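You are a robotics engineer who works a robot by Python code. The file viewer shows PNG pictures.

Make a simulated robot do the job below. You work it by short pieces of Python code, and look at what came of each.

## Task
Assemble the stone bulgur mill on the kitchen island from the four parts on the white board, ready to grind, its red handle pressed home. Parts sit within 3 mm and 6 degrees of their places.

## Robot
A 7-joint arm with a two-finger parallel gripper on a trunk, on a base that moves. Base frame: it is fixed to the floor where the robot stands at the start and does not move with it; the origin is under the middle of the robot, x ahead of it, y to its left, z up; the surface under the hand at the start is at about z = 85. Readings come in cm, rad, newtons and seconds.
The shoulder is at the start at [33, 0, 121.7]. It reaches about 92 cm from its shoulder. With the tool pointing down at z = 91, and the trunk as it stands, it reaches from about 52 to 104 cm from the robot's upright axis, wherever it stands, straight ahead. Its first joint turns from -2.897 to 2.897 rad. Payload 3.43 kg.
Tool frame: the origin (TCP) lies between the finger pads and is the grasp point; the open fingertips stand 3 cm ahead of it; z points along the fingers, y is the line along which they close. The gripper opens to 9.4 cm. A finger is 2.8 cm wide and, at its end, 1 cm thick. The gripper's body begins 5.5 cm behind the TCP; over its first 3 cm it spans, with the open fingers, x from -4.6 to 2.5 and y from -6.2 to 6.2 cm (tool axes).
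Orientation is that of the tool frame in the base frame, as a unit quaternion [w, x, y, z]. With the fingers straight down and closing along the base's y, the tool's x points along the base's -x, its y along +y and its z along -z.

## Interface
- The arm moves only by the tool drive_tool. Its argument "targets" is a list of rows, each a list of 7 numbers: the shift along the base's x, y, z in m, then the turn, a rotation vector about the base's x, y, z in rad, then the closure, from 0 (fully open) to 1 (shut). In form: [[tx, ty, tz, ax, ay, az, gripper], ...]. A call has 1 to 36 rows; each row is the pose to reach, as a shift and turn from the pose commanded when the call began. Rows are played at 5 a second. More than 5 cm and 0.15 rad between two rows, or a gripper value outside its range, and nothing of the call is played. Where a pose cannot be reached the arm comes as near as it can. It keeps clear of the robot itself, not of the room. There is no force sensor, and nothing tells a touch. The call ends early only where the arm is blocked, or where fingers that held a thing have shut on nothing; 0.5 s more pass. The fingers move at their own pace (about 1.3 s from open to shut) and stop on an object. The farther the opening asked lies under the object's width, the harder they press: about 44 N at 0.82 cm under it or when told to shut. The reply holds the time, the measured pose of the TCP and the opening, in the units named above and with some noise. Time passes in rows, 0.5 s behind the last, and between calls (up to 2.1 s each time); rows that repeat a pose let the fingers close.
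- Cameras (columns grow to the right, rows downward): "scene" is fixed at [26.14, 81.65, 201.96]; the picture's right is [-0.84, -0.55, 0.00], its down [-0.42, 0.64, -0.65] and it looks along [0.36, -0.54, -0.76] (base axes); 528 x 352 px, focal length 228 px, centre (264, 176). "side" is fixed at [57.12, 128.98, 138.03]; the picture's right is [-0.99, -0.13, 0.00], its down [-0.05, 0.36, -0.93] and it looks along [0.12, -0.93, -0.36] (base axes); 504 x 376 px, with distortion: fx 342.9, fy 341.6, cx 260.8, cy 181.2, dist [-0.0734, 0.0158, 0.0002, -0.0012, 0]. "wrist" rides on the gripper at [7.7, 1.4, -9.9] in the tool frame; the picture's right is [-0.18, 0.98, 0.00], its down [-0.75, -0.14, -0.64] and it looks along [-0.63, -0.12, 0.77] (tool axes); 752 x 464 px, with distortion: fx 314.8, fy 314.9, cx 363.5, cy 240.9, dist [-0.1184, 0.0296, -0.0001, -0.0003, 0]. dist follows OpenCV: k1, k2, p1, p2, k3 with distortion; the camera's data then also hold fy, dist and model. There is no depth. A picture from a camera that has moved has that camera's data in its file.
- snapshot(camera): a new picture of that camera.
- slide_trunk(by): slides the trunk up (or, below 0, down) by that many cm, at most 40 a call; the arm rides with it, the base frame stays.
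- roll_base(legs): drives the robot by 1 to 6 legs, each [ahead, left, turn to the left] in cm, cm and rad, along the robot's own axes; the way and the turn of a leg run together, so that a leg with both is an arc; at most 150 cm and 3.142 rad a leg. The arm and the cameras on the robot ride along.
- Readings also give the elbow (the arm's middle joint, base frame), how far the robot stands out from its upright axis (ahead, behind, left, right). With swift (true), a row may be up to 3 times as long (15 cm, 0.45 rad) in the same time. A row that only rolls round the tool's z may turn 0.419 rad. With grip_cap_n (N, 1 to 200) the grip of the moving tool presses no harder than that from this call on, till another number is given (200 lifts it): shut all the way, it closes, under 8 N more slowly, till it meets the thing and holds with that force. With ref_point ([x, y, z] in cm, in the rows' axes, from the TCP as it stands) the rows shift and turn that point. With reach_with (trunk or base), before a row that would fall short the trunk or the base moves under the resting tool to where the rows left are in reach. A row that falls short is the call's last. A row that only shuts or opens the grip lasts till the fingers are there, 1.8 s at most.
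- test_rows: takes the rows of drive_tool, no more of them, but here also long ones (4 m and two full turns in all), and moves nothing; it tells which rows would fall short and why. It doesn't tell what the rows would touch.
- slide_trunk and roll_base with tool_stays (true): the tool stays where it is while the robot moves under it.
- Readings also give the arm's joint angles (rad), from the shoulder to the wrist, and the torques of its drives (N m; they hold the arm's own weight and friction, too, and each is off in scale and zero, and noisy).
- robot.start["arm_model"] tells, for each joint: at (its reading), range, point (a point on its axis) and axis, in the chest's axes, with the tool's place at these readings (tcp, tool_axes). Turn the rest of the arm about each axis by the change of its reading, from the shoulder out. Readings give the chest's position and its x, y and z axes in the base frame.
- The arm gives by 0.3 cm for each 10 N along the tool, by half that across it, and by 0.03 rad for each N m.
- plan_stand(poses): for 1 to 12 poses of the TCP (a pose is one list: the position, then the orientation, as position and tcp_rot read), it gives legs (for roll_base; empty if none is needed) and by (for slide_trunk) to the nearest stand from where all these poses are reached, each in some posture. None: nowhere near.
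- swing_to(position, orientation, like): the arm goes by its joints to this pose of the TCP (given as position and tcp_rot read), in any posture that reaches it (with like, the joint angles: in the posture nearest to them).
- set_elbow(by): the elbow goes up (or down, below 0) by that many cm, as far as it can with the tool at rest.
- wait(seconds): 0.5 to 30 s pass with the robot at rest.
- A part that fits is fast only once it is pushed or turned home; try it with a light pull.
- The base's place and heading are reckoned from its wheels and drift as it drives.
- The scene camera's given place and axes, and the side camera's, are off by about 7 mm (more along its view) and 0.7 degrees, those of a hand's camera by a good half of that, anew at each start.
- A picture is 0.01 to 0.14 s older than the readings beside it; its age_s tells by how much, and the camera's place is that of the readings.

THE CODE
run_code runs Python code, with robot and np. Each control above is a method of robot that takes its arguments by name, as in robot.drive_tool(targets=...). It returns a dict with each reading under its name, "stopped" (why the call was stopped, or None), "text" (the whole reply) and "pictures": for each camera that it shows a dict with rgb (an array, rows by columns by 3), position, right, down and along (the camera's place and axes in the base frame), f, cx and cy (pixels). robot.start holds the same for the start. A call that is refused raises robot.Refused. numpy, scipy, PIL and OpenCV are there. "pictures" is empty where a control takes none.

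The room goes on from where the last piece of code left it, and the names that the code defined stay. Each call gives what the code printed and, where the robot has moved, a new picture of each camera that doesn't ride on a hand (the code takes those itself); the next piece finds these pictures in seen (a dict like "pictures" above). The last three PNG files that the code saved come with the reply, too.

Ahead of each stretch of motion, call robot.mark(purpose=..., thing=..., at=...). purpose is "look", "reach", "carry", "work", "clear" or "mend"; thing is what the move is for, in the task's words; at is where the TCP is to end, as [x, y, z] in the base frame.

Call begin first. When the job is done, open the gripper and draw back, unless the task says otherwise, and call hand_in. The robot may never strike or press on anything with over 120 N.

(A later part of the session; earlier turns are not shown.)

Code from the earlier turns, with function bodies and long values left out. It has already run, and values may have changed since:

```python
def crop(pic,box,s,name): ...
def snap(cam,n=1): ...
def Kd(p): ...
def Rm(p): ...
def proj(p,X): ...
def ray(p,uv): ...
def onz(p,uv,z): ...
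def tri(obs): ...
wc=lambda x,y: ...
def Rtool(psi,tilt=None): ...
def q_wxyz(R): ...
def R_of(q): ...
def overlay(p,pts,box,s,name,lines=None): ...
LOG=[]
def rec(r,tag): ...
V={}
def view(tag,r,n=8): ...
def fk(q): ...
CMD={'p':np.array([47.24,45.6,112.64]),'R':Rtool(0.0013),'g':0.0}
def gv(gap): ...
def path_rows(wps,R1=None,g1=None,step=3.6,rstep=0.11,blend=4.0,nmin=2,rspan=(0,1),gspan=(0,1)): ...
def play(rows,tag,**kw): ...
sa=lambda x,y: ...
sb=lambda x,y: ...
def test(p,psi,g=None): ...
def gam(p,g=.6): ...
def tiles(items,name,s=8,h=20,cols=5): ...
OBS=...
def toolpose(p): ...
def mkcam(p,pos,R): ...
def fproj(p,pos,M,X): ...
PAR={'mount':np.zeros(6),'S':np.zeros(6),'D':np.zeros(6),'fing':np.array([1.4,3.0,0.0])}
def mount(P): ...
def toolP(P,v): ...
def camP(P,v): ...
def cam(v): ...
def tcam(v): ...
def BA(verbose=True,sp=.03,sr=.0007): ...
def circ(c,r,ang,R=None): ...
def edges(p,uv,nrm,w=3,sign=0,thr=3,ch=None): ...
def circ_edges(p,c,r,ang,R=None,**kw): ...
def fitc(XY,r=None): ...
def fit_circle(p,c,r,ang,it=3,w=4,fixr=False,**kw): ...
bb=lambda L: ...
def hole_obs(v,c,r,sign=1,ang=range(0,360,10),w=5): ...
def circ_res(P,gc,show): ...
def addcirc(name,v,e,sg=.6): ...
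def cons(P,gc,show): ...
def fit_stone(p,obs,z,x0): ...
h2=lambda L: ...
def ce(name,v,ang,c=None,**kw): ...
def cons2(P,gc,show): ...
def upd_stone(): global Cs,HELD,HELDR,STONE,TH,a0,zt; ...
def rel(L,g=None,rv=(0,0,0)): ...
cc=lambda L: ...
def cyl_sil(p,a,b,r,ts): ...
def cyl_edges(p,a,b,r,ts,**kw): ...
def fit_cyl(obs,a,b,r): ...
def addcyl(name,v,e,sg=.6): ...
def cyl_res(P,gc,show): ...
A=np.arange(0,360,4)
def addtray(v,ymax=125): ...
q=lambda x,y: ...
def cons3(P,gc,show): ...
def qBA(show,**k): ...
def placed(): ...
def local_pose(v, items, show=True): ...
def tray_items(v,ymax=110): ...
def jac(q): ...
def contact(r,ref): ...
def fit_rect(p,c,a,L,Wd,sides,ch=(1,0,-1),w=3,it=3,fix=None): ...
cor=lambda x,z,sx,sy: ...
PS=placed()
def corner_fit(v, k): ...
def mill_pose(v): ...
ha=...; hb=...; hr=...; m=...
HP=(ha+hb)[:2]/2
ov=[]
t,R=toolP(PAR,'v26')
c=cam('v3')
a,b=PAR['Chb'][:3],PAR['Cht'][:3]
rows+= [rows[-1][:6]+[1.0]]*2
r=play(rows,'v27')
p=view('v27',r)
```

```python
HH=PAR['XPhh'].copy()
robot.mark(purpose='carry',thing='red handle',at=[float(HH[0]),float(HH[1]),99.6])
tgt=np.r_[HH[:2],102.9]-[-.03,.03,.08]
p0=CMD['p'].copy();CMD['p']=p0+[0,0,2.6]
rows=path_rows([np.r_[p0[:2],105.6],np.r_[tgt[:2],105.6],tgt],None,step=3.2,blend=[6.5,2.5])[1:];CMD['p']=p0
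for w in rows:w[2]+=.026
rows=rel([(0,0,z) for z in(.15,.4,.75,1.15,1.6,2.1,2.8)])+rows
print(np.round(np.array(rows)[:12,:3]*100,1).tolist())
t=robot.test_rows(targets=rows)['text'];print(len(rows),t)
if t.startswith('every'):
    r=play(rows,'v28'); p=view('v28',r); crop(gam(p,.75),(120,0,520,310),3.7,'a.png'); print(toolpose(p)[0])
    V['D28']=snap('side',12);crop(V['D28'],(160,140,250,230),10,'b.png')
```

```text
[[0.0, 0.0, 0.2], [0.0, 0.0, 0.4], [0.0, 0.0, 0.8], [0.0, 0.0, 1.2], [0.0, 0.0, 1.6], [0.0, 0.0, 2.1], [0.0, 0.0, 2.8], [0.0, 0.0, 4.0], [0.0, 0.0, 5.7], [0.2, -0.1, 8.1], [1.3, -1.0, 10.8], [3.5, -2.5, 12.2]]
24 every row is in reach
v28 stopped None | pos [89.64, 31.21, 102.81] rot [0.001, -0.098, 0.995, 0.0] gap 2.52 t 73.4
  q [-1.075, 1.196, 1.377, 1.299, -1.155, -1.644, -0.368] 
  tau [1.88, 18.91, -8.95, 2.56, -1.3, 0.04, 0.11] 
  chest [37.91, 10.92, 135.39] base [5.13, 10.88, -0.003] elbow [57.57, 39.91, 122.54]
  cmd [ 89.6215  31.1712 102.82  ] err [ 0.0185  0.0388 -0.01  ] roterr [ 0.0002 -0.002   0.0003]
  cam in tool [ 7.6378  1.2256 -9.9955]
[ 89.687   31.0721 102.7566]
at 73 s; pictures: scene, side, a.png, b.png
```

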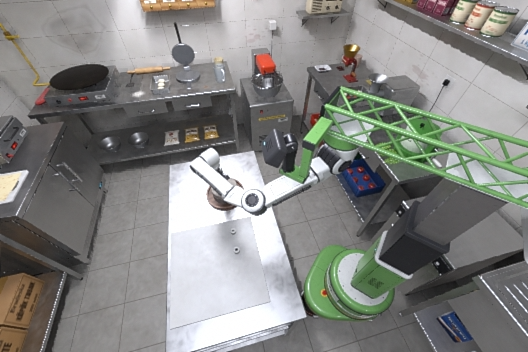

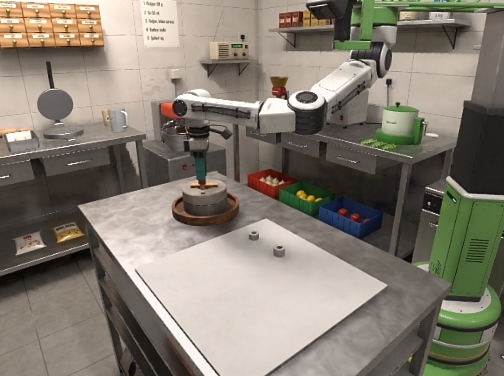

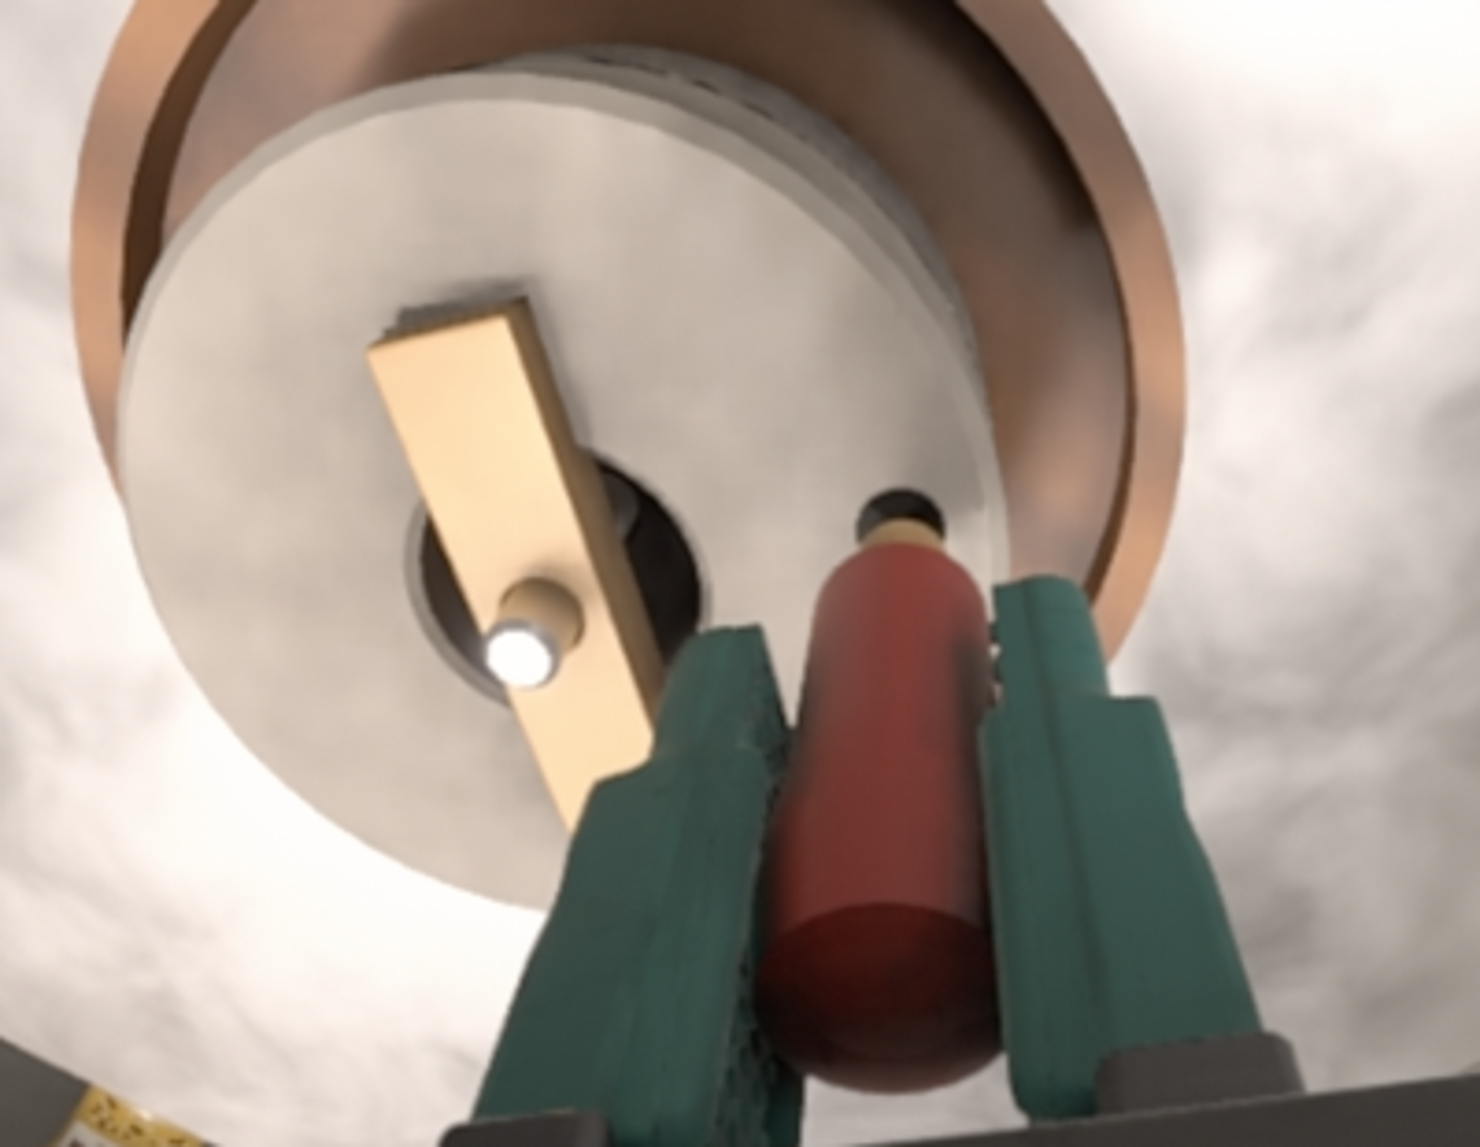

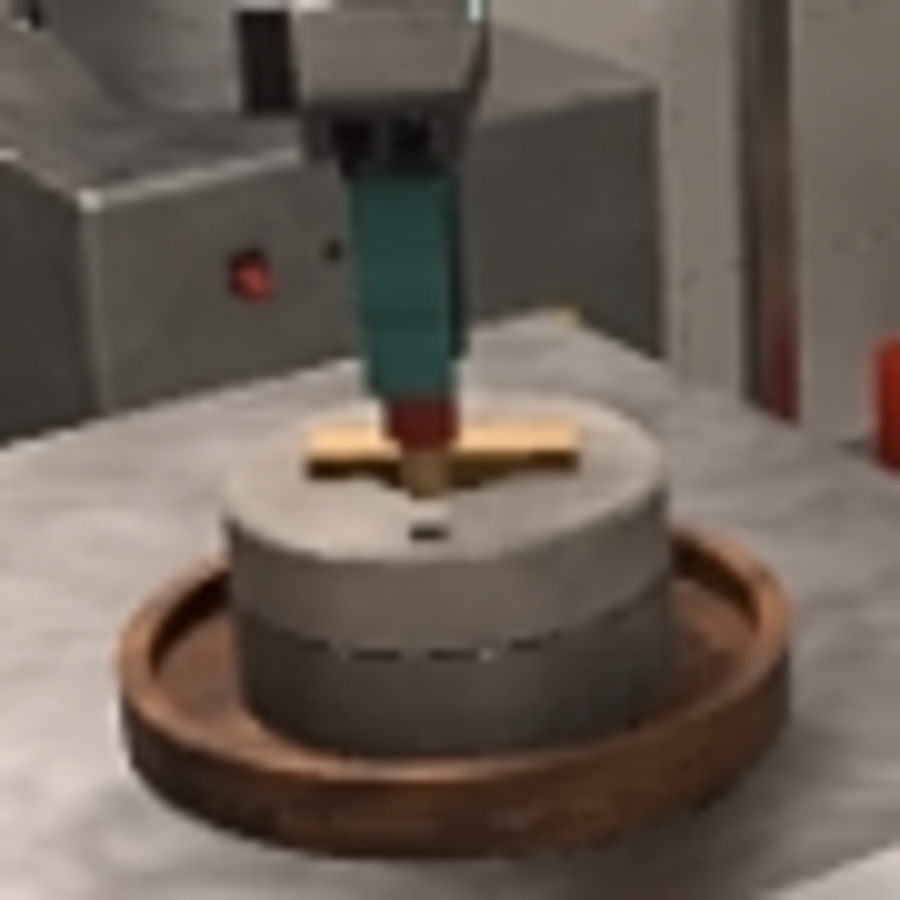

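```python
def handle_in_tool(v,z0=-2.05,show=True):
    tc=tcam(v);z=z0;c0=[0,0]
    for i in range(3):
        f=fit_circle(tc,[*c0,z],1.192,list(range(-25,45,6))+list(range(150,230,6)),w=4,ch=(0,1,1),sign=1,thr=2);c0=f[0][:2]
        z=tc['position'][2]+(z-tc['position'][2])*1.192/f[1]
    f=fit_circle(tc,[*c0,z0],1.192,list(range(-25,45,6))+list(range(150,230,6)),w=6,ch=(0,1,1),sign=1,thr=2)
    g=fit_circle(tc,[0,0,z0+7.14],1.176,range(-45,66,8),w=4,ch=(1,-1,0),sign=-1,fixr=True)
    if show: print(v,'z by size',round(z,3),'top',f[:2],'shoulder',g[:3])
    return f,g
handle_in_tool('v27');f,g=handle_in_tool('v28')
def tray_items2(v,xl,yl,yr):
    o=[]
    for n,kw,dy in[('Cto',dict(ch=(1,0,-1),sign=-1,thr=5),25),('Cti',dict(sign=1,thr=6),0)]:
        e=ce(n,v,A,w=4,**kw);o.append((n,e[(e[:,1]>4)&np.where(e[:,0]<xl,e[:,1]<yl+dy,e[:,1]<yr)]))
    return o
local_pose('v28',tray_items2('v28',300,80,150),False);t,R=local_pose('v28',tray_items2('v28',300,80,150))
c=cam('v28');h=fit_circle(c,HH,.705,range(110,275,8),sign=1,w=3,fixr=True);print('hole',h[:3],HH)
print('tool',t,'hole in tool',R.inv().apply(h[0]-t),'axis',R.apply([0,0,1]))
tc=tcam('v28')
for z in(7.0,7.2):print('peg',fit_circle(tc,[0,0,z],.66,range(-45,66,8),w=3,sign=-1)[:3])
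print('pin top',fit_circle(c,onz(c,(120+522/3.7,658/3.7),96.65),.46,range(0,360,15),w=2,sign=-1)[:3],PAR['Clow'])
x,m,e=fit_rect(c,[*PS[:2],95.5],PS[2],8.95,2.2,[(1,-1,list(np.linspace(-4,-1,8))+list(np.linspace(2,4,5)),{}),(1,1,np.linspace(-4,2.5,12),dict(ch=None)),(0,-1,np.linspace(-.8,.8,8),dict(ch=None))],fix=np.array([8.9,2.17]));print('bar',x,m,PS)
overlay(gam(c,.7),np.r_[f[3],g[3],h[3]],(310,120,410,305),6,'a.png')
```

```text
v27 z by size -2.066 top (array([-0.0906, -0.0279, -2.05  ]), np.float64(1.194839789695766)) shoulder (array([0.0235, 0.041 , 5.09  ]), np.float64(1.176), np.float64(0.00242367361866358))
v28 z by size -2.075 top (array([-0.0931, -0.026 , -2.05  ]), np.float64(1.196489289991807)) shoulder (array([0.0216, 0.0409, 5.09  ]), np.float64(1.176), np.float64(0.005471191919487306))
local [-0.1306  0.0939  0.141   0.0001  0.0005 -0.0001] rms 0.37838234192516706
hole (array([89.5659, 31.1984, 94.4791]), np.float64(0.705), np.float64(0.0003031781944997647)) [89.5915 31.2012 94.4791]
tool [ 89.5565  31.166  102.8976] hole in tool [0.0017 0.0124 8.4186] axis [ 0.0016  0.0024 -1.    ]
peg (array([0.0647, 0.0682, 7.    ]), np.float64(0.6807699455123226), np.float64(0.0019003044673171487))
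peg (array([-0.023 ,  0.0505,  7.2   ]), np.float64(0.6909091313507064), np.float64(0.001565668060973524))
pin top (array([90.7553, 25.4395, 96.65  ]), np.float64(0.47621705114828133), np.float64(0.01109879024305499)) [90.685  25.5162 90.7695  7.5095]
bar [90.6534 25.5332  0.1929  8.9     2.1704] 0.005051346897693265 [90.6853 25.5376  0.1971]
at 73 s; pictures: a.png
```

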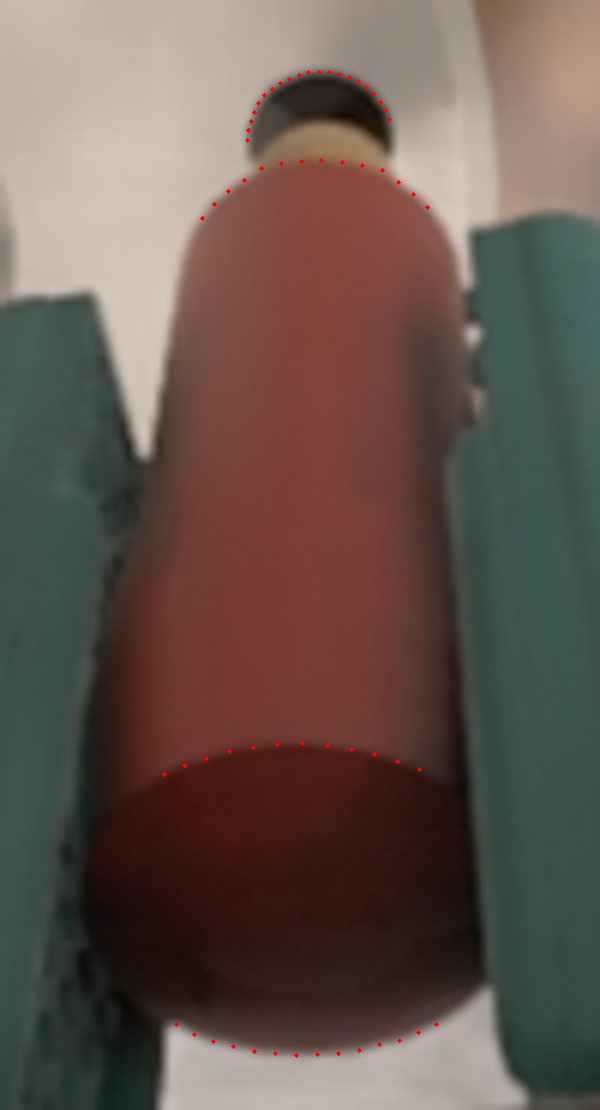

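```python
r=play(rel([(0,0,-.4),(0,0,-.8),(0,0,-1.0)],rv=(-.006,-.0095,0)),'v29');p=view('v29',r)
def hole_check(v):
    local_pose(v,tray_items2(v,300,70,150),False);t,R=local_pose(v,tray_items2(v,300,70,150))
    print('tool',t,'peg - hole',t+R.apply([.055,.065,7.1])-h[0],'shoulder - hole',t+R.apply([.025,.041,5.08])-h[0],'handle axis',R.apply([.014,.0094,1]))
    return t,R
t,R=hole_check('v29')
c=gam(cam('v29'),.7);overlay(c,None,(335,120,395,170),14,'a.png',[proj(c,circ(h[0],.705,np.arange(361)))])
crop(snap('side',12),(185,170,225,205),20,'b.png')
```

```text
v29 stopped None | pos [89.7, 31.25, 101.87] rot [0.002, -0.098, 0.995, -0.003] gap 2.52 t 74.4
  q [-1.079, 1.178, 1.381, 1.292, -1.147, -1.627, -0.358] 
  tau [1.93, 18.74, -9.01, 2.55, -1.35, -0.01, 0.09] 
  chest [37.9, 10.93, 135.39] base [5.13, 10.88, -0.003] elbow [57.61, 39.96, 122.23]
  cmd [ 89.6215  31.1712 101.82  ] err [0.0785 0.0788 0.05  ] roterr [0.0004 0.0049 0.0003]
  cam in tool [  7.7591   1.201  -10.0142]
local [-0.1232  0.1712  0.0187  0.0005  0.0005 -0.0001] rms 0.37311472638687637
tool [ 89.5338  31.2024 101.8734] peg - hole [-0.0518  0.011   0.2938] shoulder - hole [-0.0311  0.0065  2.3141] handle axis [-0.009   0.     -1.0001]
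at 74 s; pictures: scene, side, a.png, b.png
```

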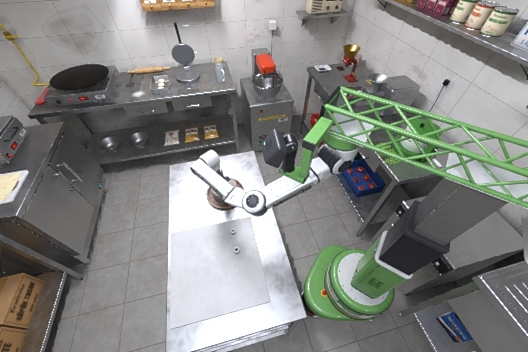

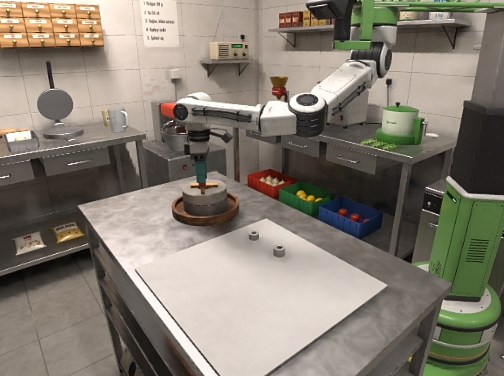

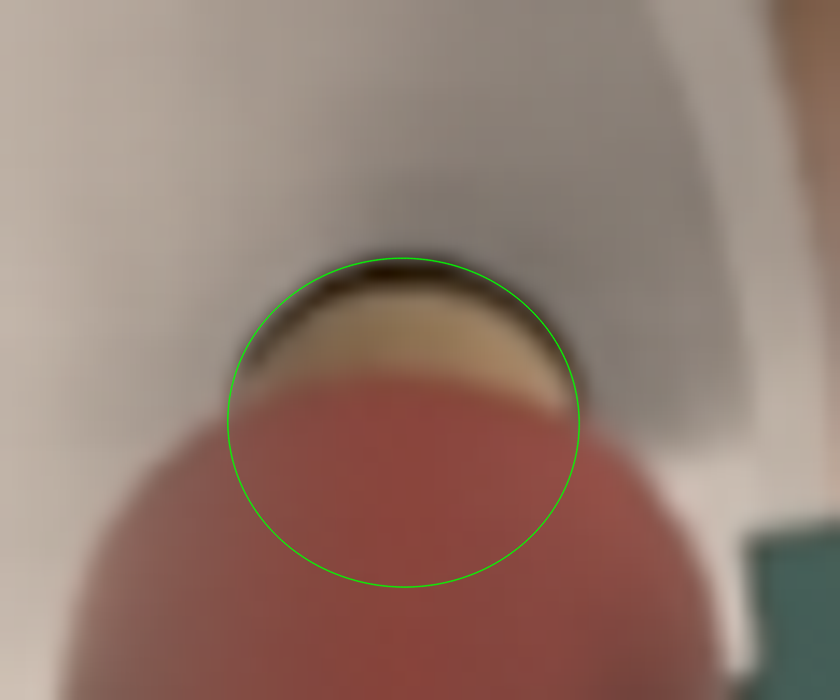

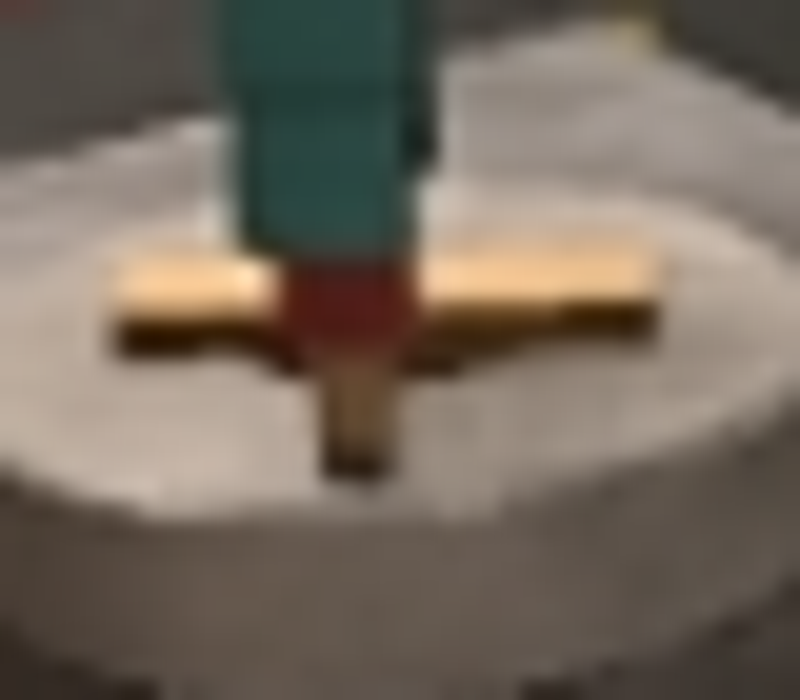

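```python
ref=r
robot.mark(purpose='work',thing='red handle',at=[float(HH[0]),float(HH[1]),99.55])
r=play(rel([(.035,0,z) for z in(-.15,-.35,-.6,-.85)]),'h0');lag,F=contact(r,ref)
if lag[2]<.2:
    r=play(rel([(0,0,z) for z in(-.3,-.7,-1.1,-1.45)]),'h1');lag,F=contact(r,ref)
p=view('v30',r);t,R=hole_check('v30');handle_in_tool('v30')
c=gam(cam('v30'),.7);overlay(c,None,(290,110,430,305),5,'a.png',[proj(c,circ(h[0],1.176,np.arange(361)))])
crop(snap('side',12),(185,170,225,205),20,'b.png')
```

```text
h0 stopped None | pos [89.63, 31.0, 100.97] rot [0.002, -0.098, 0.995, -0.002] gap 2.52 t 75.5
  q [-1.077, 1.18, 1.407, 1.283, -1.154, -1.602, -0.361] 
  tau [1.32, 18.36, -8.58, 2.96, -1.45, 0.08, 0.12] 
  chest [37.99, 11.08, 135.3] base [5.13, 10.88, -0.003] elbow [57.36, 39.58, 122.05]
  cmd [ 89.6565  31.1712 100.97  ] err [-0.0265 -0.1712 -0.    ] roterr [0.0024 0.0051 0.0003]
  >> moved [ 0.0281 -0.1281 -0.9429] lag [-0.0069 -0.1281 -0.0929] force on tool [1.7 0.1 0. ]
h1 stopped None | pos [89.62, 31.17, 99.44] rot [0.001, -0.098, 0.995, -0.003] gap 2.52 t 76.7
  q [-1.075, 1.161, 1.412, 1.26, -1.138, -1.581, -0.347] 
  tau [2.08, 18.91, -8.74, 2.61, -1.35, -0.1, 0.04] 
  chest [37.99, 11.07, 135.3] base [5.13, 10.88, -0.003] elbow [57.51, 39.33, 121.08]
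  cmd [89.6565 31.1712 99.52  ] err [-0.0365 -0.0012 -0.08  ] roterr [0.0002 0.0069 0.0003]
  >> moved [ 0.0999  0.1063 -2.3305] lag [ 0.0649  0.1063 -0.0305] force on tool [ 0.3  0.2 -0.1]
  cam in tool [  7.6573   1.3511 -10.1793]
local [-0.0176  0.0827 -0.0247  0.0006  0.0001 -0.    ] rms 0.24725729645195516
tool [89.6268 31.1927 99.5621] peg - hole [ 0.0279  0.0021 -2.0174] shoulder - hole [ 0.0524 -0.0027  0.0028] handle axis [-0.0108  0.0001 -1.0001]
v30 z by size -2.07 top (array([-0.0913, -0.0259, -2.05  ]), np.float64(1.1952704256673772)) shoulder (array([0.0215, 0.0473, 5.09  ]), np.float64(1.176), np.float64(0.002541088150380899))
at 77 s; pictures: scene, side, a.png, b.png
```

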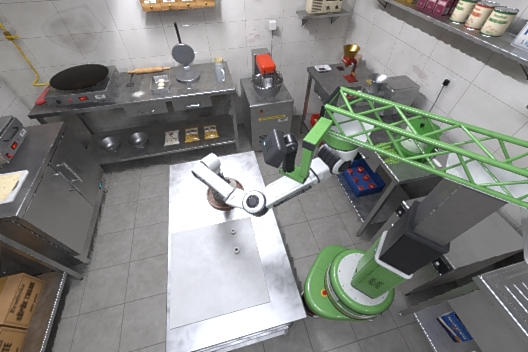

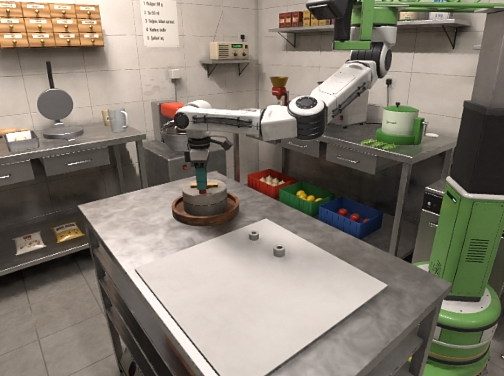

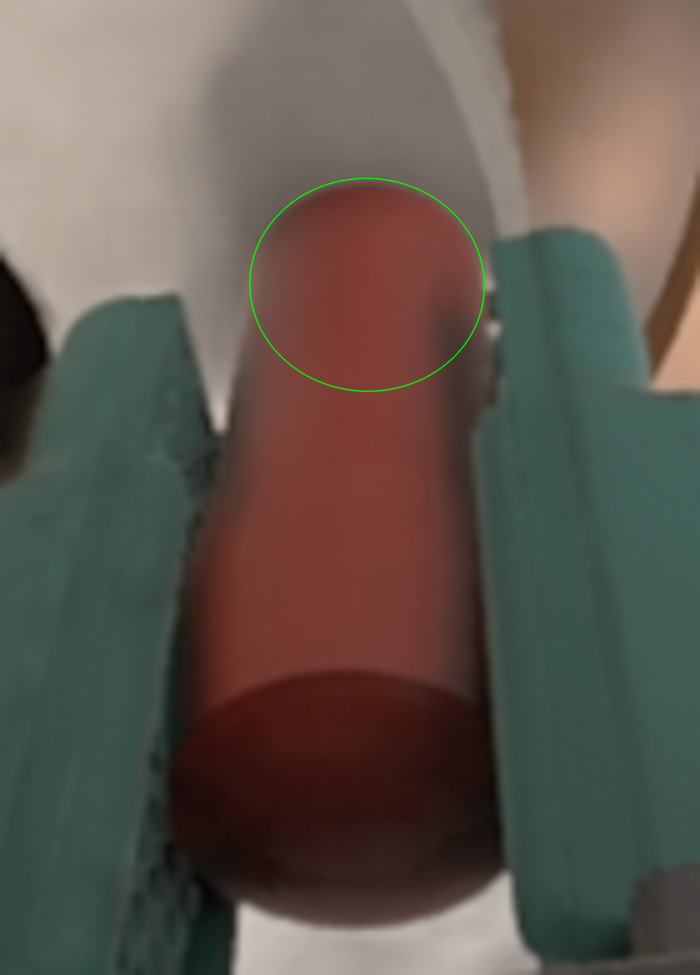

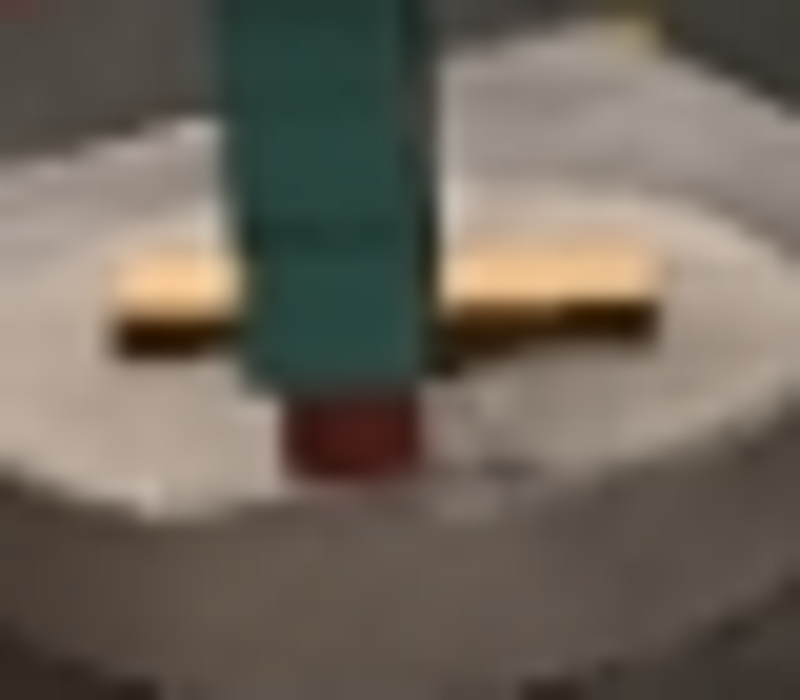

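```python
ref=r;SEAT=CMD['p'].copy()
r=play(rel([(0,0,z) for z in(-.3,-.6,-.9,-1.15,-1.35,-1.35)]),'press');lag,F=contact(r,ref)
p=view('v31',r);t,R=hole_check('v31');handle_in_tool('v31')
c=gam(cam('v31'),.7);overlay(c,None,(290,110,430,305),5,'a.png',[proj(c,circ(h[0],1.176,np.arange(361)))])
crop(snap('side',12),(185,170,225,205),20,'b.png')
```

```text
press stopped None | pos [89.63, 31.22, 99.52] rot [0.003, -0.099, 0.995, -0.002] gap 2.52 t 78.0
  q [-1.073, 1.155, 1.408, 1.257, -1.131, -1.58, -0.346] 
  tau [4.45, 8.01, 0.66, -0.19, 0.63, 1.09, 0.04] 
  chest [37.78, 10.91, 135.44] base [5.13, 10.88, -0.003] elbow [57.33, 39.14, 121.1]
  cmd [89.6565 31.1712 98.17  ] err [-0.0265  0.0488  1.35  ] roterr [0.0026 0.0031 0.0023]
  >> moved [ 0.0573 -0.0431 -0.0721] lag [ 0.0573 -0.0431  1.2779] force on tool [-5.1  2.  28. ]
  cam in tool [ 7.6035  1.3306 -9.9787]
local [-0.0942  0.1045 -0.0197  0.0005  0.0003 -0.0001] rms 0.2891687168478085
tool [89.6149 31.2214 99.4445] peg - hole [ 0.0389  0.0335 -2.1351] shoulder - hole [ 0.0569  0.028  -0.1148] handle axis [-0.0076  0.0005 -1.0001]
v31 z by size -2.058 top (array([-0.095 , -0.0271, -2.05  ]), np.float64(1.193206872684794)) shoulder (array([0.0293, 0.0458, 5.09  ]), np.float64(1.176), np.float64(0.0035898838896579743))
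at 78 s; pictures: scene, side, a.png, b.png
```

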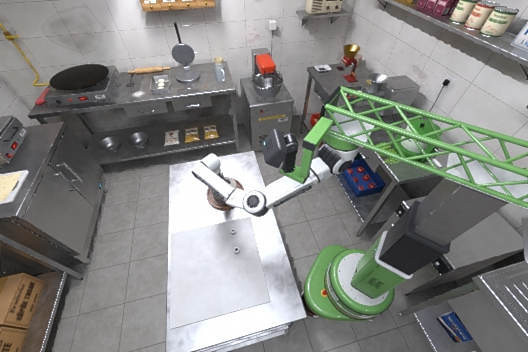

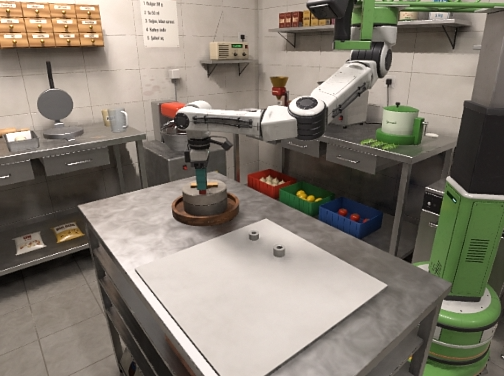

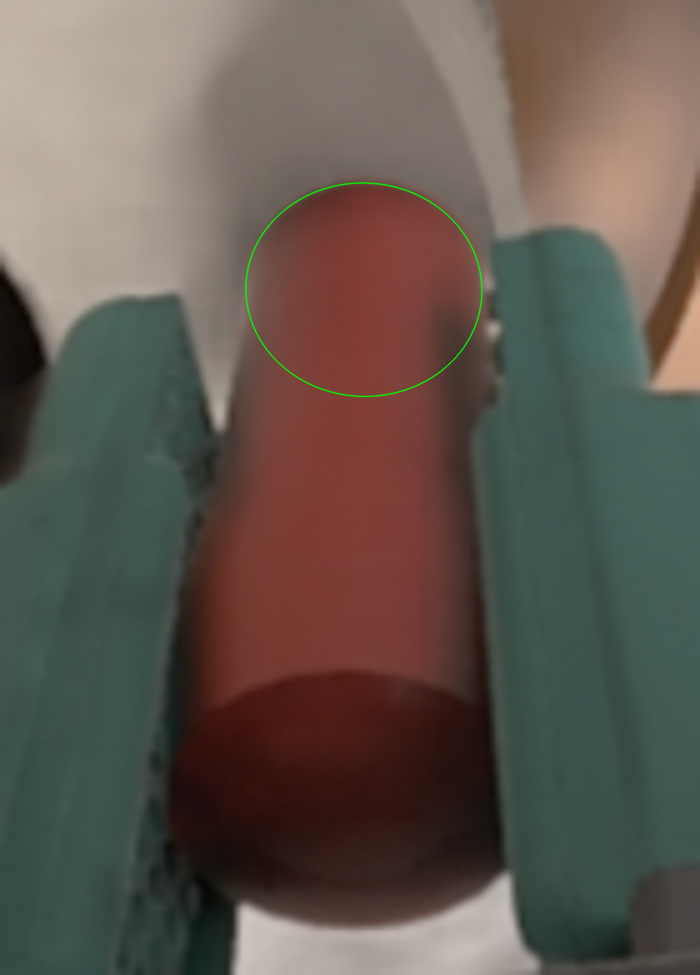

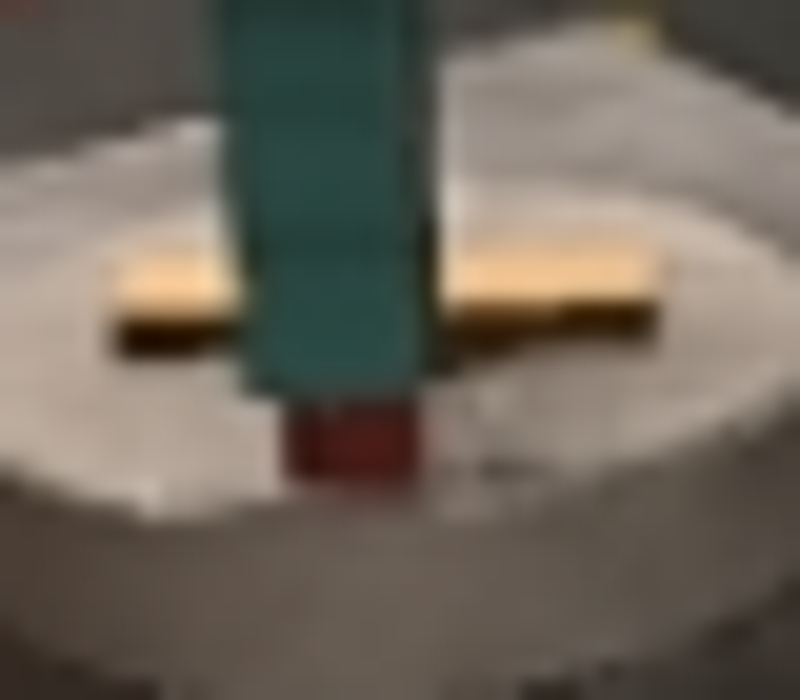

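```python
r=play(rel([(0,0,z) for z in(.6,1.2,1.5,1.65,1.65)]),'pull');lag,F=contact(r,ref)
p=view('v32',r);t,R=hole_check('v32');handle_in_tool('v32')
for v in('v30','v31','v32'):
    tc=tcam(v);tt,RR=toolP(PAR,'v31');c0=RR.inv().apply(np.r_[PS[:2],95.5]-tt)
    x,m,e=fit_rect(tc,c0,0,8.9,2.17,[(1,-1,np.linspace(1,4,8),{}),(1,1,np.linspace(-1,4,12),dict(ch=None)),(0,1,np.linspace(-.8,.8,8),dict(ch=None))],w=5,fix=np.array([8.9,2.17]))
    print(v,'bridge in tool (at fixed depth)',x[:3],m)
im=np.hstack([gam(V[v],.7)['rgb'][0:300,100:440] for v in('v31','v32')]);crop(im,(0,0,680,300),2.2,'a.png')
df=np.clip(128+3*(V['v32']['rgbf']-V['v31']['rgbf']),0,255).astype(np.uint8);crop(df,(60,0,520,320),3,'b.png')
crop(snap('side',12),(170,160,240,230),12,'c.png')
```

```text
pull stopped None | pos [89.65, 31.21, 99.9] rot [0.005, -0.098, 0.995, -0.002] gap 2.52 t 80.1
  q [-1.08, 1.157, 1.403, 1.278, -1.129, -1.588, -0.353] 
  tau [1.69, 17.49, -7.83, 3.19, -1.79, -0.26, 0.07] 
  chest [37.91, 10.97, 135.33] base [5.13, 10.88, -0.003] elbow [57.35, 39.46, 120.93]
  cmd [89.6565 31.1712 99.82  ] err [-0.0065  0.0388  0.08  ] roterr [ 0.003  -0.0008  0.0003]
  >> moved [-0.0652 -0.1577  0.3501] lag [-0.0652 -0.1577  0.0501] force on tool [3.3 1.3 0.7]
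  cam in tool [ 7.7783  1.1192 -9.9805]
local [-0.0501  0.1784  0.0683  0.0002  0.0002 -0.0001] rms 0.36000877890465866
tool [89.5559 31.1188 99.9202] peg - hole [ 0.0139 -0.0315 -1.6592] shoulder - hole [ 0.0223 -0.0477  0.361 ] handle axis [-0.0028  0.0058 -1.0001]
v32 z by size -2.059 top (array([-0.1032, -0.0254, -2.05  ]), np.float64(1.1934988360305792)) shoulder (array([0.0474, 0.0349, 5.09  ]), np.float64(1.176), np.float64(0.005064700038846959))
v30 bridge in tool (at fixed depth) [ 0.1289 -5.636   0.0045] 0.005786327560408866
v31 bridge in tool (at fixed depth) [ 0.1252 -5.7205  0.0028] 0.004681665705818849
v32 bridge in tool (at fixed depth) [ 0.1707 -5.4932  0.0073] 0.018985321714898973
at 80 s; pictures: scene, side, a.png, b.png, c.png
```

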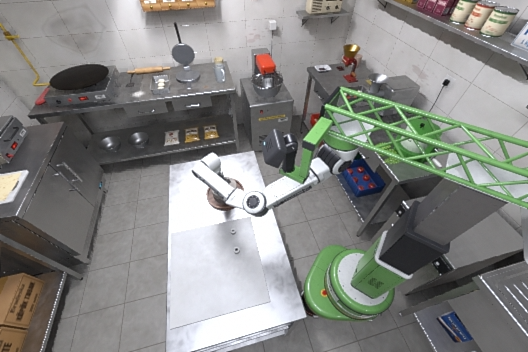

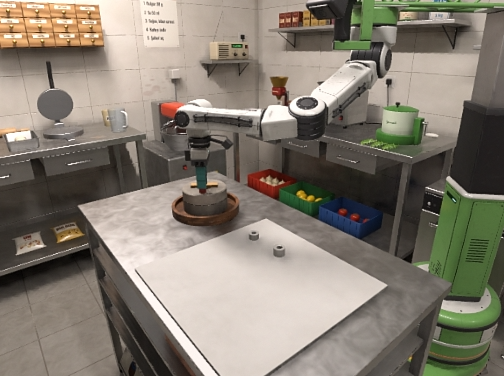

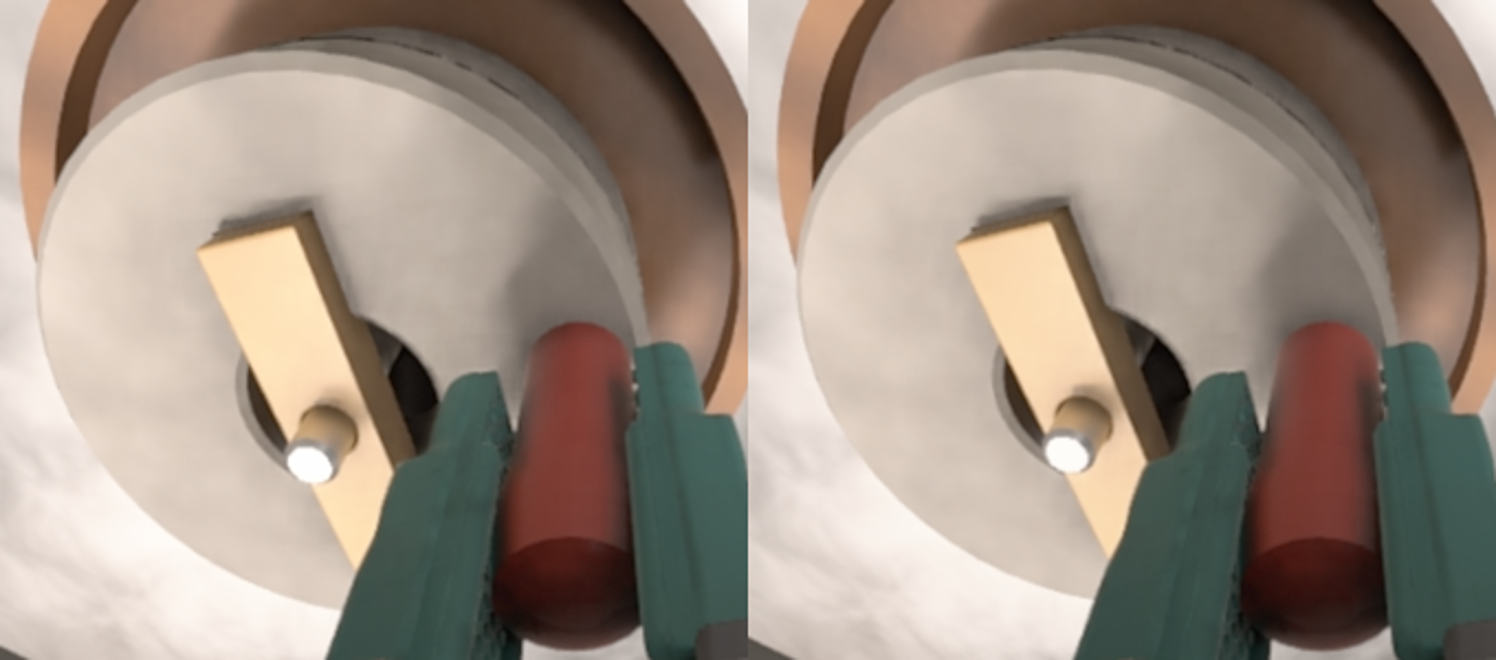

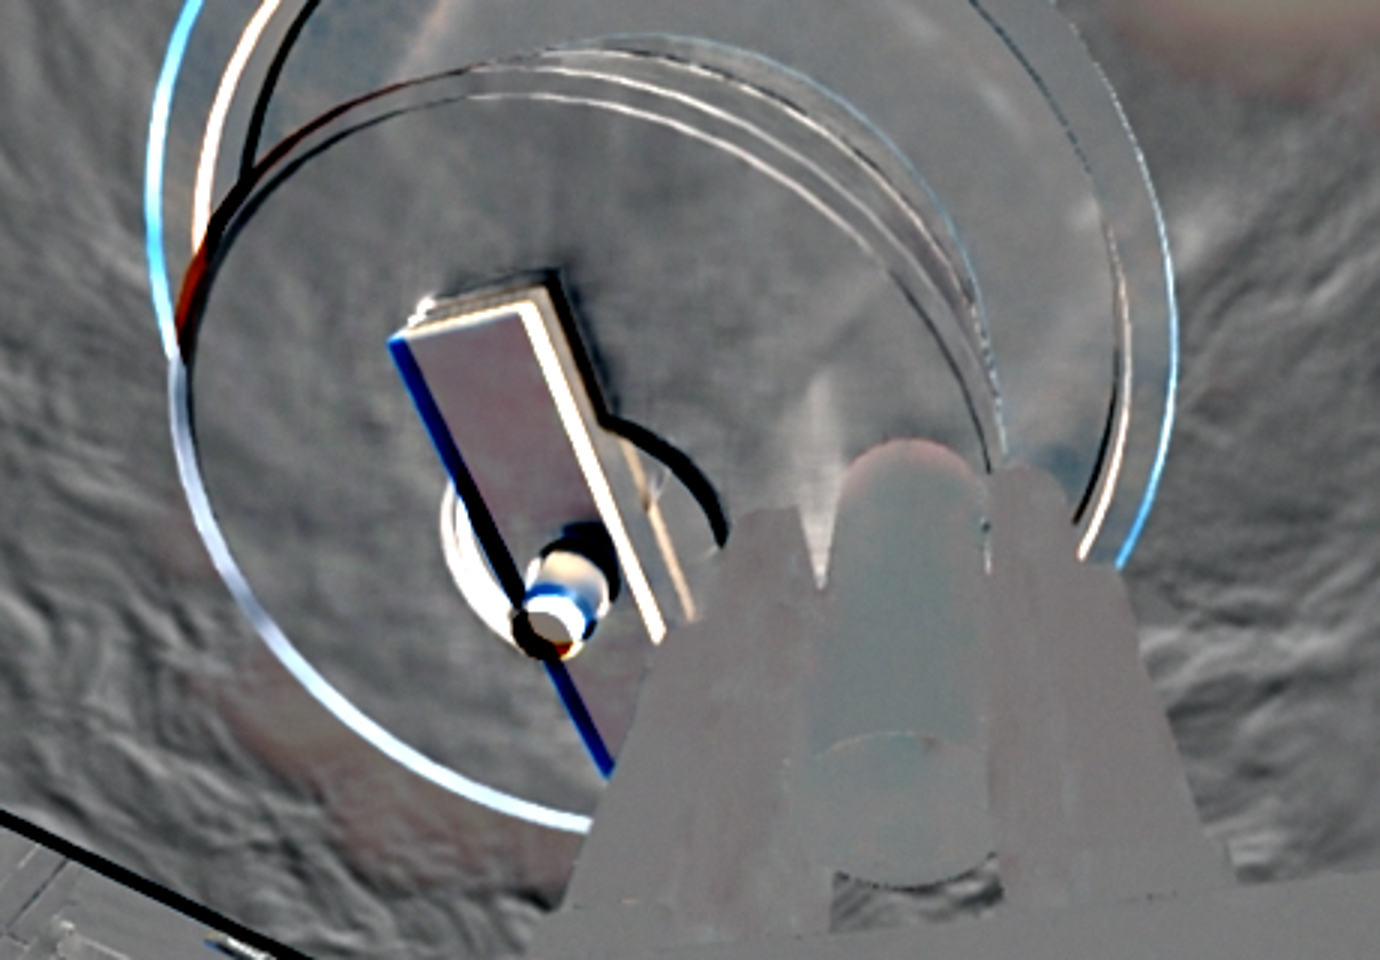

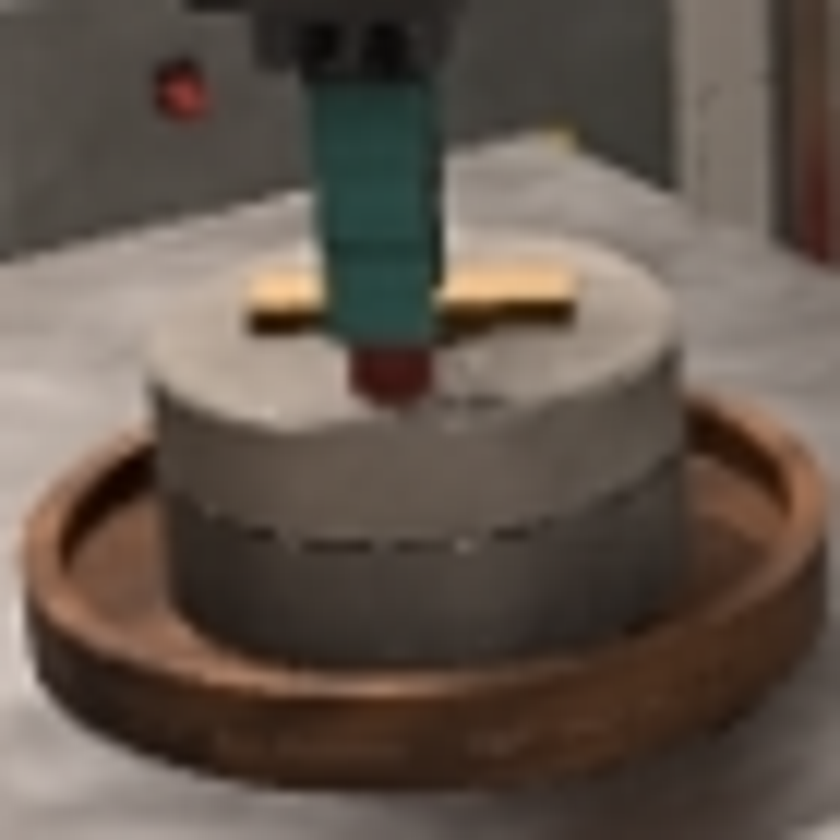

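```python
robot.mark(purpose='work',thing='red handle',at=[float(HH[0]),float(HH[1]),99.45])
r=play(rel([(0,0,z) for z in(.4,.9,1.5,2.0,2.2)]),'clear');lag,F=contact(r,ref)
p=view('v33',r);f,g=handle_in_tool('v33')
def hole_check(v):
    local_pose(v,tray_items2(v,300,70,150),False);t,R=local_pose(v,tray_items2(v,300,70,150))
    f,g=handle_in_tool(v,show=False);ax=(g[0]-f[0])/7.14;ax[0]-=.002
    print('tool',t,'peg - hole',t+R.apply(g[0]+2*ax)-h[0],'shoulder - hole',t+R.apply(g[0])-h[0],'handle axis',R.apply(ax))
    return t,R
t,R=hole_check('v33')
c=gam(cam('v33'),.7);overlay(c,None,(335,120,395,170),14,'a.png',[proj(c,circ(h[0],.705,np.arange(361)))])
```

```text
clear stopped None | pos [89.53, 31.27, 102.13] rot [0.004, -0.098, 0.995, -0.003] gap 2.52 t 82.2
  q [-1.082, 1.187, 1.393, 1.297, -1.157, -1.618, -0.365] 
  tau [1.59, 18.85, -9.32, 2.62, -1.36, 0.03, 0.09] 
  chest [37.91, 10.88, 135.39] base [5.13, 10.88, -0.003] elbow [57.4, 39.83, 122.33]
  cmd [ 89.6565  31.1712 102.02  ] err [-0.1265  0.0988  0.11  ] roterr [0.0008 0.001  0.0003]
  >> moved [-0.1074 -0.1244  2.444 ] lag [-0.1074 -0.1244 -0.056 ] force on tool [ 0.  -0.4 -0.4]
  cam in tool [  7.6013   1.1735 -10.0645]
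v33 z by size -2.056 top (array([-0.1023, -0.0256, -2.05  ]), np.float64(1.1929606582010681)) shoulder (array([0.0478, 0.0367, 5.09  ]), np.float64(1.176), np.float64(0.004996954439771439))
local [-0.0601  0.1122 -0.0559  0.0007  0.0003 -0.0001] rms 0.30385213730435917
tool [ 89.5677  31.1731 102.0953] peg - hole [-0.0299 -0.0229  0.5255] shoulder - hole [-0.007  -0.023   2.5258] handle axis [-0.0115  0.0001 -1.0002]
at 82 s; pictures: scene, side, a.png
```

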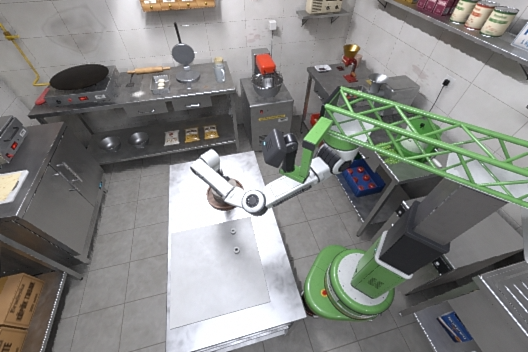

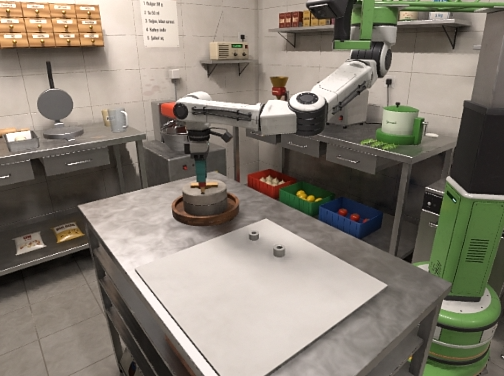

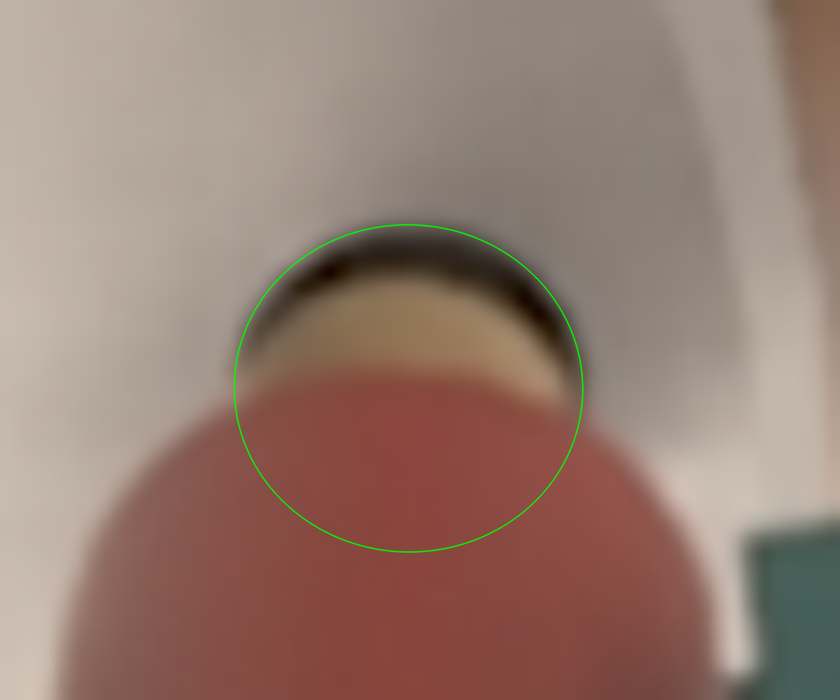

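```python
ref=r
r=play(rel([(-.01,.02,z) for z in(-.25,-.5,-.8,-1.25,-1.75,-2.2,-2.5)],rv=(0,-.004,0)),'h2');lag,F=contact(r,ref)
if lag[2]<.25:
    ref=r;SEAT=CMD['p'].copy()
    r=play(rel([(0,0,z) for z in(-.4,-.9,-1.35,-1.75,-2.05,-2.3,-2.3,-2.3)]),'press2');lag,F=contact(r,ref)
p=view('v34',r);t,R=hole_check('v34');handle_in_tool('v34')
c=gam(cam('v34'),.7);overlay(c,None,(290,110,430,305),5,'a.png',[proj(c,circ(h[0],1.176,np.arange(361)))])
V['D34']=snap('side',12);c=cam('D34');overlay(c,None,(185,170,225,205),20,'b.png',[proj(c,circ(h[0],1.176,np.arange(361)))])
```

```text
h2 stopped None | pos [89.71, 31.07, 99.52] rot [0.004, -0.097, 0.995, -0.004] gap 2.52 t 83.9
  q [-1.075, 1.152, 1.403, 1.264, -1.127, -1.583, -0.346] 
  tau [1.99, 19.18, -8.84, 2.77, -1.32, -0.05, 0.03] 
  chest [37.91, 10.89, 135.38] base [5.13, 10.88, -0.003] elbow [57.53, 39.24, 120.77]
  cmd [89.6465 31.1912 99.52  ] err [ 0.0635 -0.1212 -0.    ] roterr [-0.0012  0.0047 -0.0017]
  >> moved [ 0.1418 -0.0038 -2.4667] lag [ 0.1518 -0.0238  0.0333] force on tool [ 0.1  0.4 -0.1]
press2 stopped None | pos [89.79, 31.15, 98.87] rot [0.01, -0.099, 0.995, -0.002] gap 2.51 t 85.6
  q [-1.077, 1.138, 1.403, 1.258, -1.107, -1.566, -0.34] 
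  tau [1.89, 5.99, 3.08, -1.7, 1.82, 0.9, 0.14] 
  chest [37.82, 10.91, 135.39] base [5.13, 10.88, -0.003] elbow [57.25, 38.79, 120.3]
  cmd [89.6465 31.1912 97.22  ] err [ 0.1435 -0.0412  1.65  ] roterr [ 0.004  -0.0068  0.0023]
  >> moved [ 0.1104  0.193  -0.7972] lag [0.1104 0.193  1.5028] force on tool [-3.  -1.2 34.7]
  cam in tool [ 7.6411  1.4136 -9.9395]
local [-0.1071  0.0675  0.0627  0.0002  0.0004 -0.0001] rms 0.292290300418765
Traceback (most recent call last):
  File "code53", line 5, in handle_in_tool
    f=fit_circle(tc,[*c0,z],1.192,list(range(-25,45,6))+list(range(150,230,6)),w=4,ch=(0,1,1),sign=1,thr=2);c0=f[0][:2]
  File "code15", line 28, in fit_circle
    e=circ_edges(p,c,r,ang,w=w if i==0 else min(w,2),**kw); x,m=fitc(onz(p,e,c[2])[:,:2],[*c[:2],r] if fixr else None); c[:2]=x[:2]; r=x[2]
                                                                     ~~~^^^^^^^^^^
  File "code2", line 26, in onz
    v=ray(p,uv); t=(z-p['position'][2])/v[:,2]
  File "code2", line 22, in ray
    n=cv2.undistortPointsIter(uv,K,d,None,None,(3,50,1e-9)).reshape(-1,2)
      ~~~~~~~~~~~~~~~~~~~~~~~^^^^^^^^^^^^^^^^^^^^^^^^^^^^^^
cv2.error: OpenCV(4.12.0) /io/opencv/modules/calib3d/src/undistort.dispatch.cpp:347: error: (-215:Assertion failed) CV_IS_MAT(_src) && CV_IS_MAT(_dst) && (_src->rows == 1 || _src->cols == 1) && (_dst->rows == 1 || _dst->cols == 1) && _src->cols + _src->rows - 1 == _dst->rows + _dst->cols - 1 && (CV_MAT_TYPE(_src->type) == CV_32FC2 || CV_MAT_TYPE(_src->type) == CV_64FC2) && (CV_MAT_TYPE(_dst->type) == CV_32FC2 || CV_MAT_TYPE(_dst->type) == CV_64FC2) in function 'cvUndistortPointsInternal'
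at 86 s; pictures: scene, side
```

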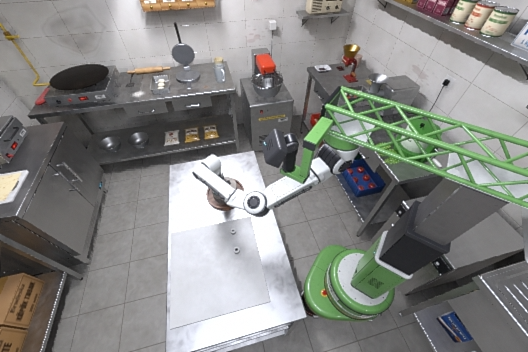

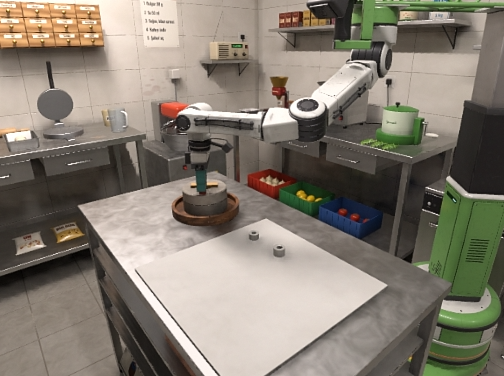

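```python
t,R=toolP(PAR,'v34');print(t)
im=np.hstack([gam(V[v],.7)['rgb'][100:330,270:450] for v in('v31','v34')]);crop(im,(0,0,360,230),4,'a.png')
V['D34']=snap('side',12);c=cam('D34');overlay(c,None,(185,170,225,205),20,'b.png',[proj(c,circ(h[0],1.176,np.arange(361)))])
try:
    f,g=handle_in_tool('v34',-2.05-(99.445-t[2]));print(t+R.apply(g[0])-h[0],R.apply(g[0]-f[0])/7.14)
except Exception as ex: print('fit failed')
```

```text
[89.7005 31.2308 98.8299]
v34 z by size -2.428 top (array([-0.0438, -0.0468, -2.6651]), np.float64(1.151159591221632)) shoulder (array([0.1665, 0.0359, 4.4749]), np.float64(1.176), np.float64(0.0024270130599652884))
[ 0.0574  0.0292 -0.1267] [-0.0103  0.0043 -1.0004]
at 86 s; pictures: a.png, b.png
```

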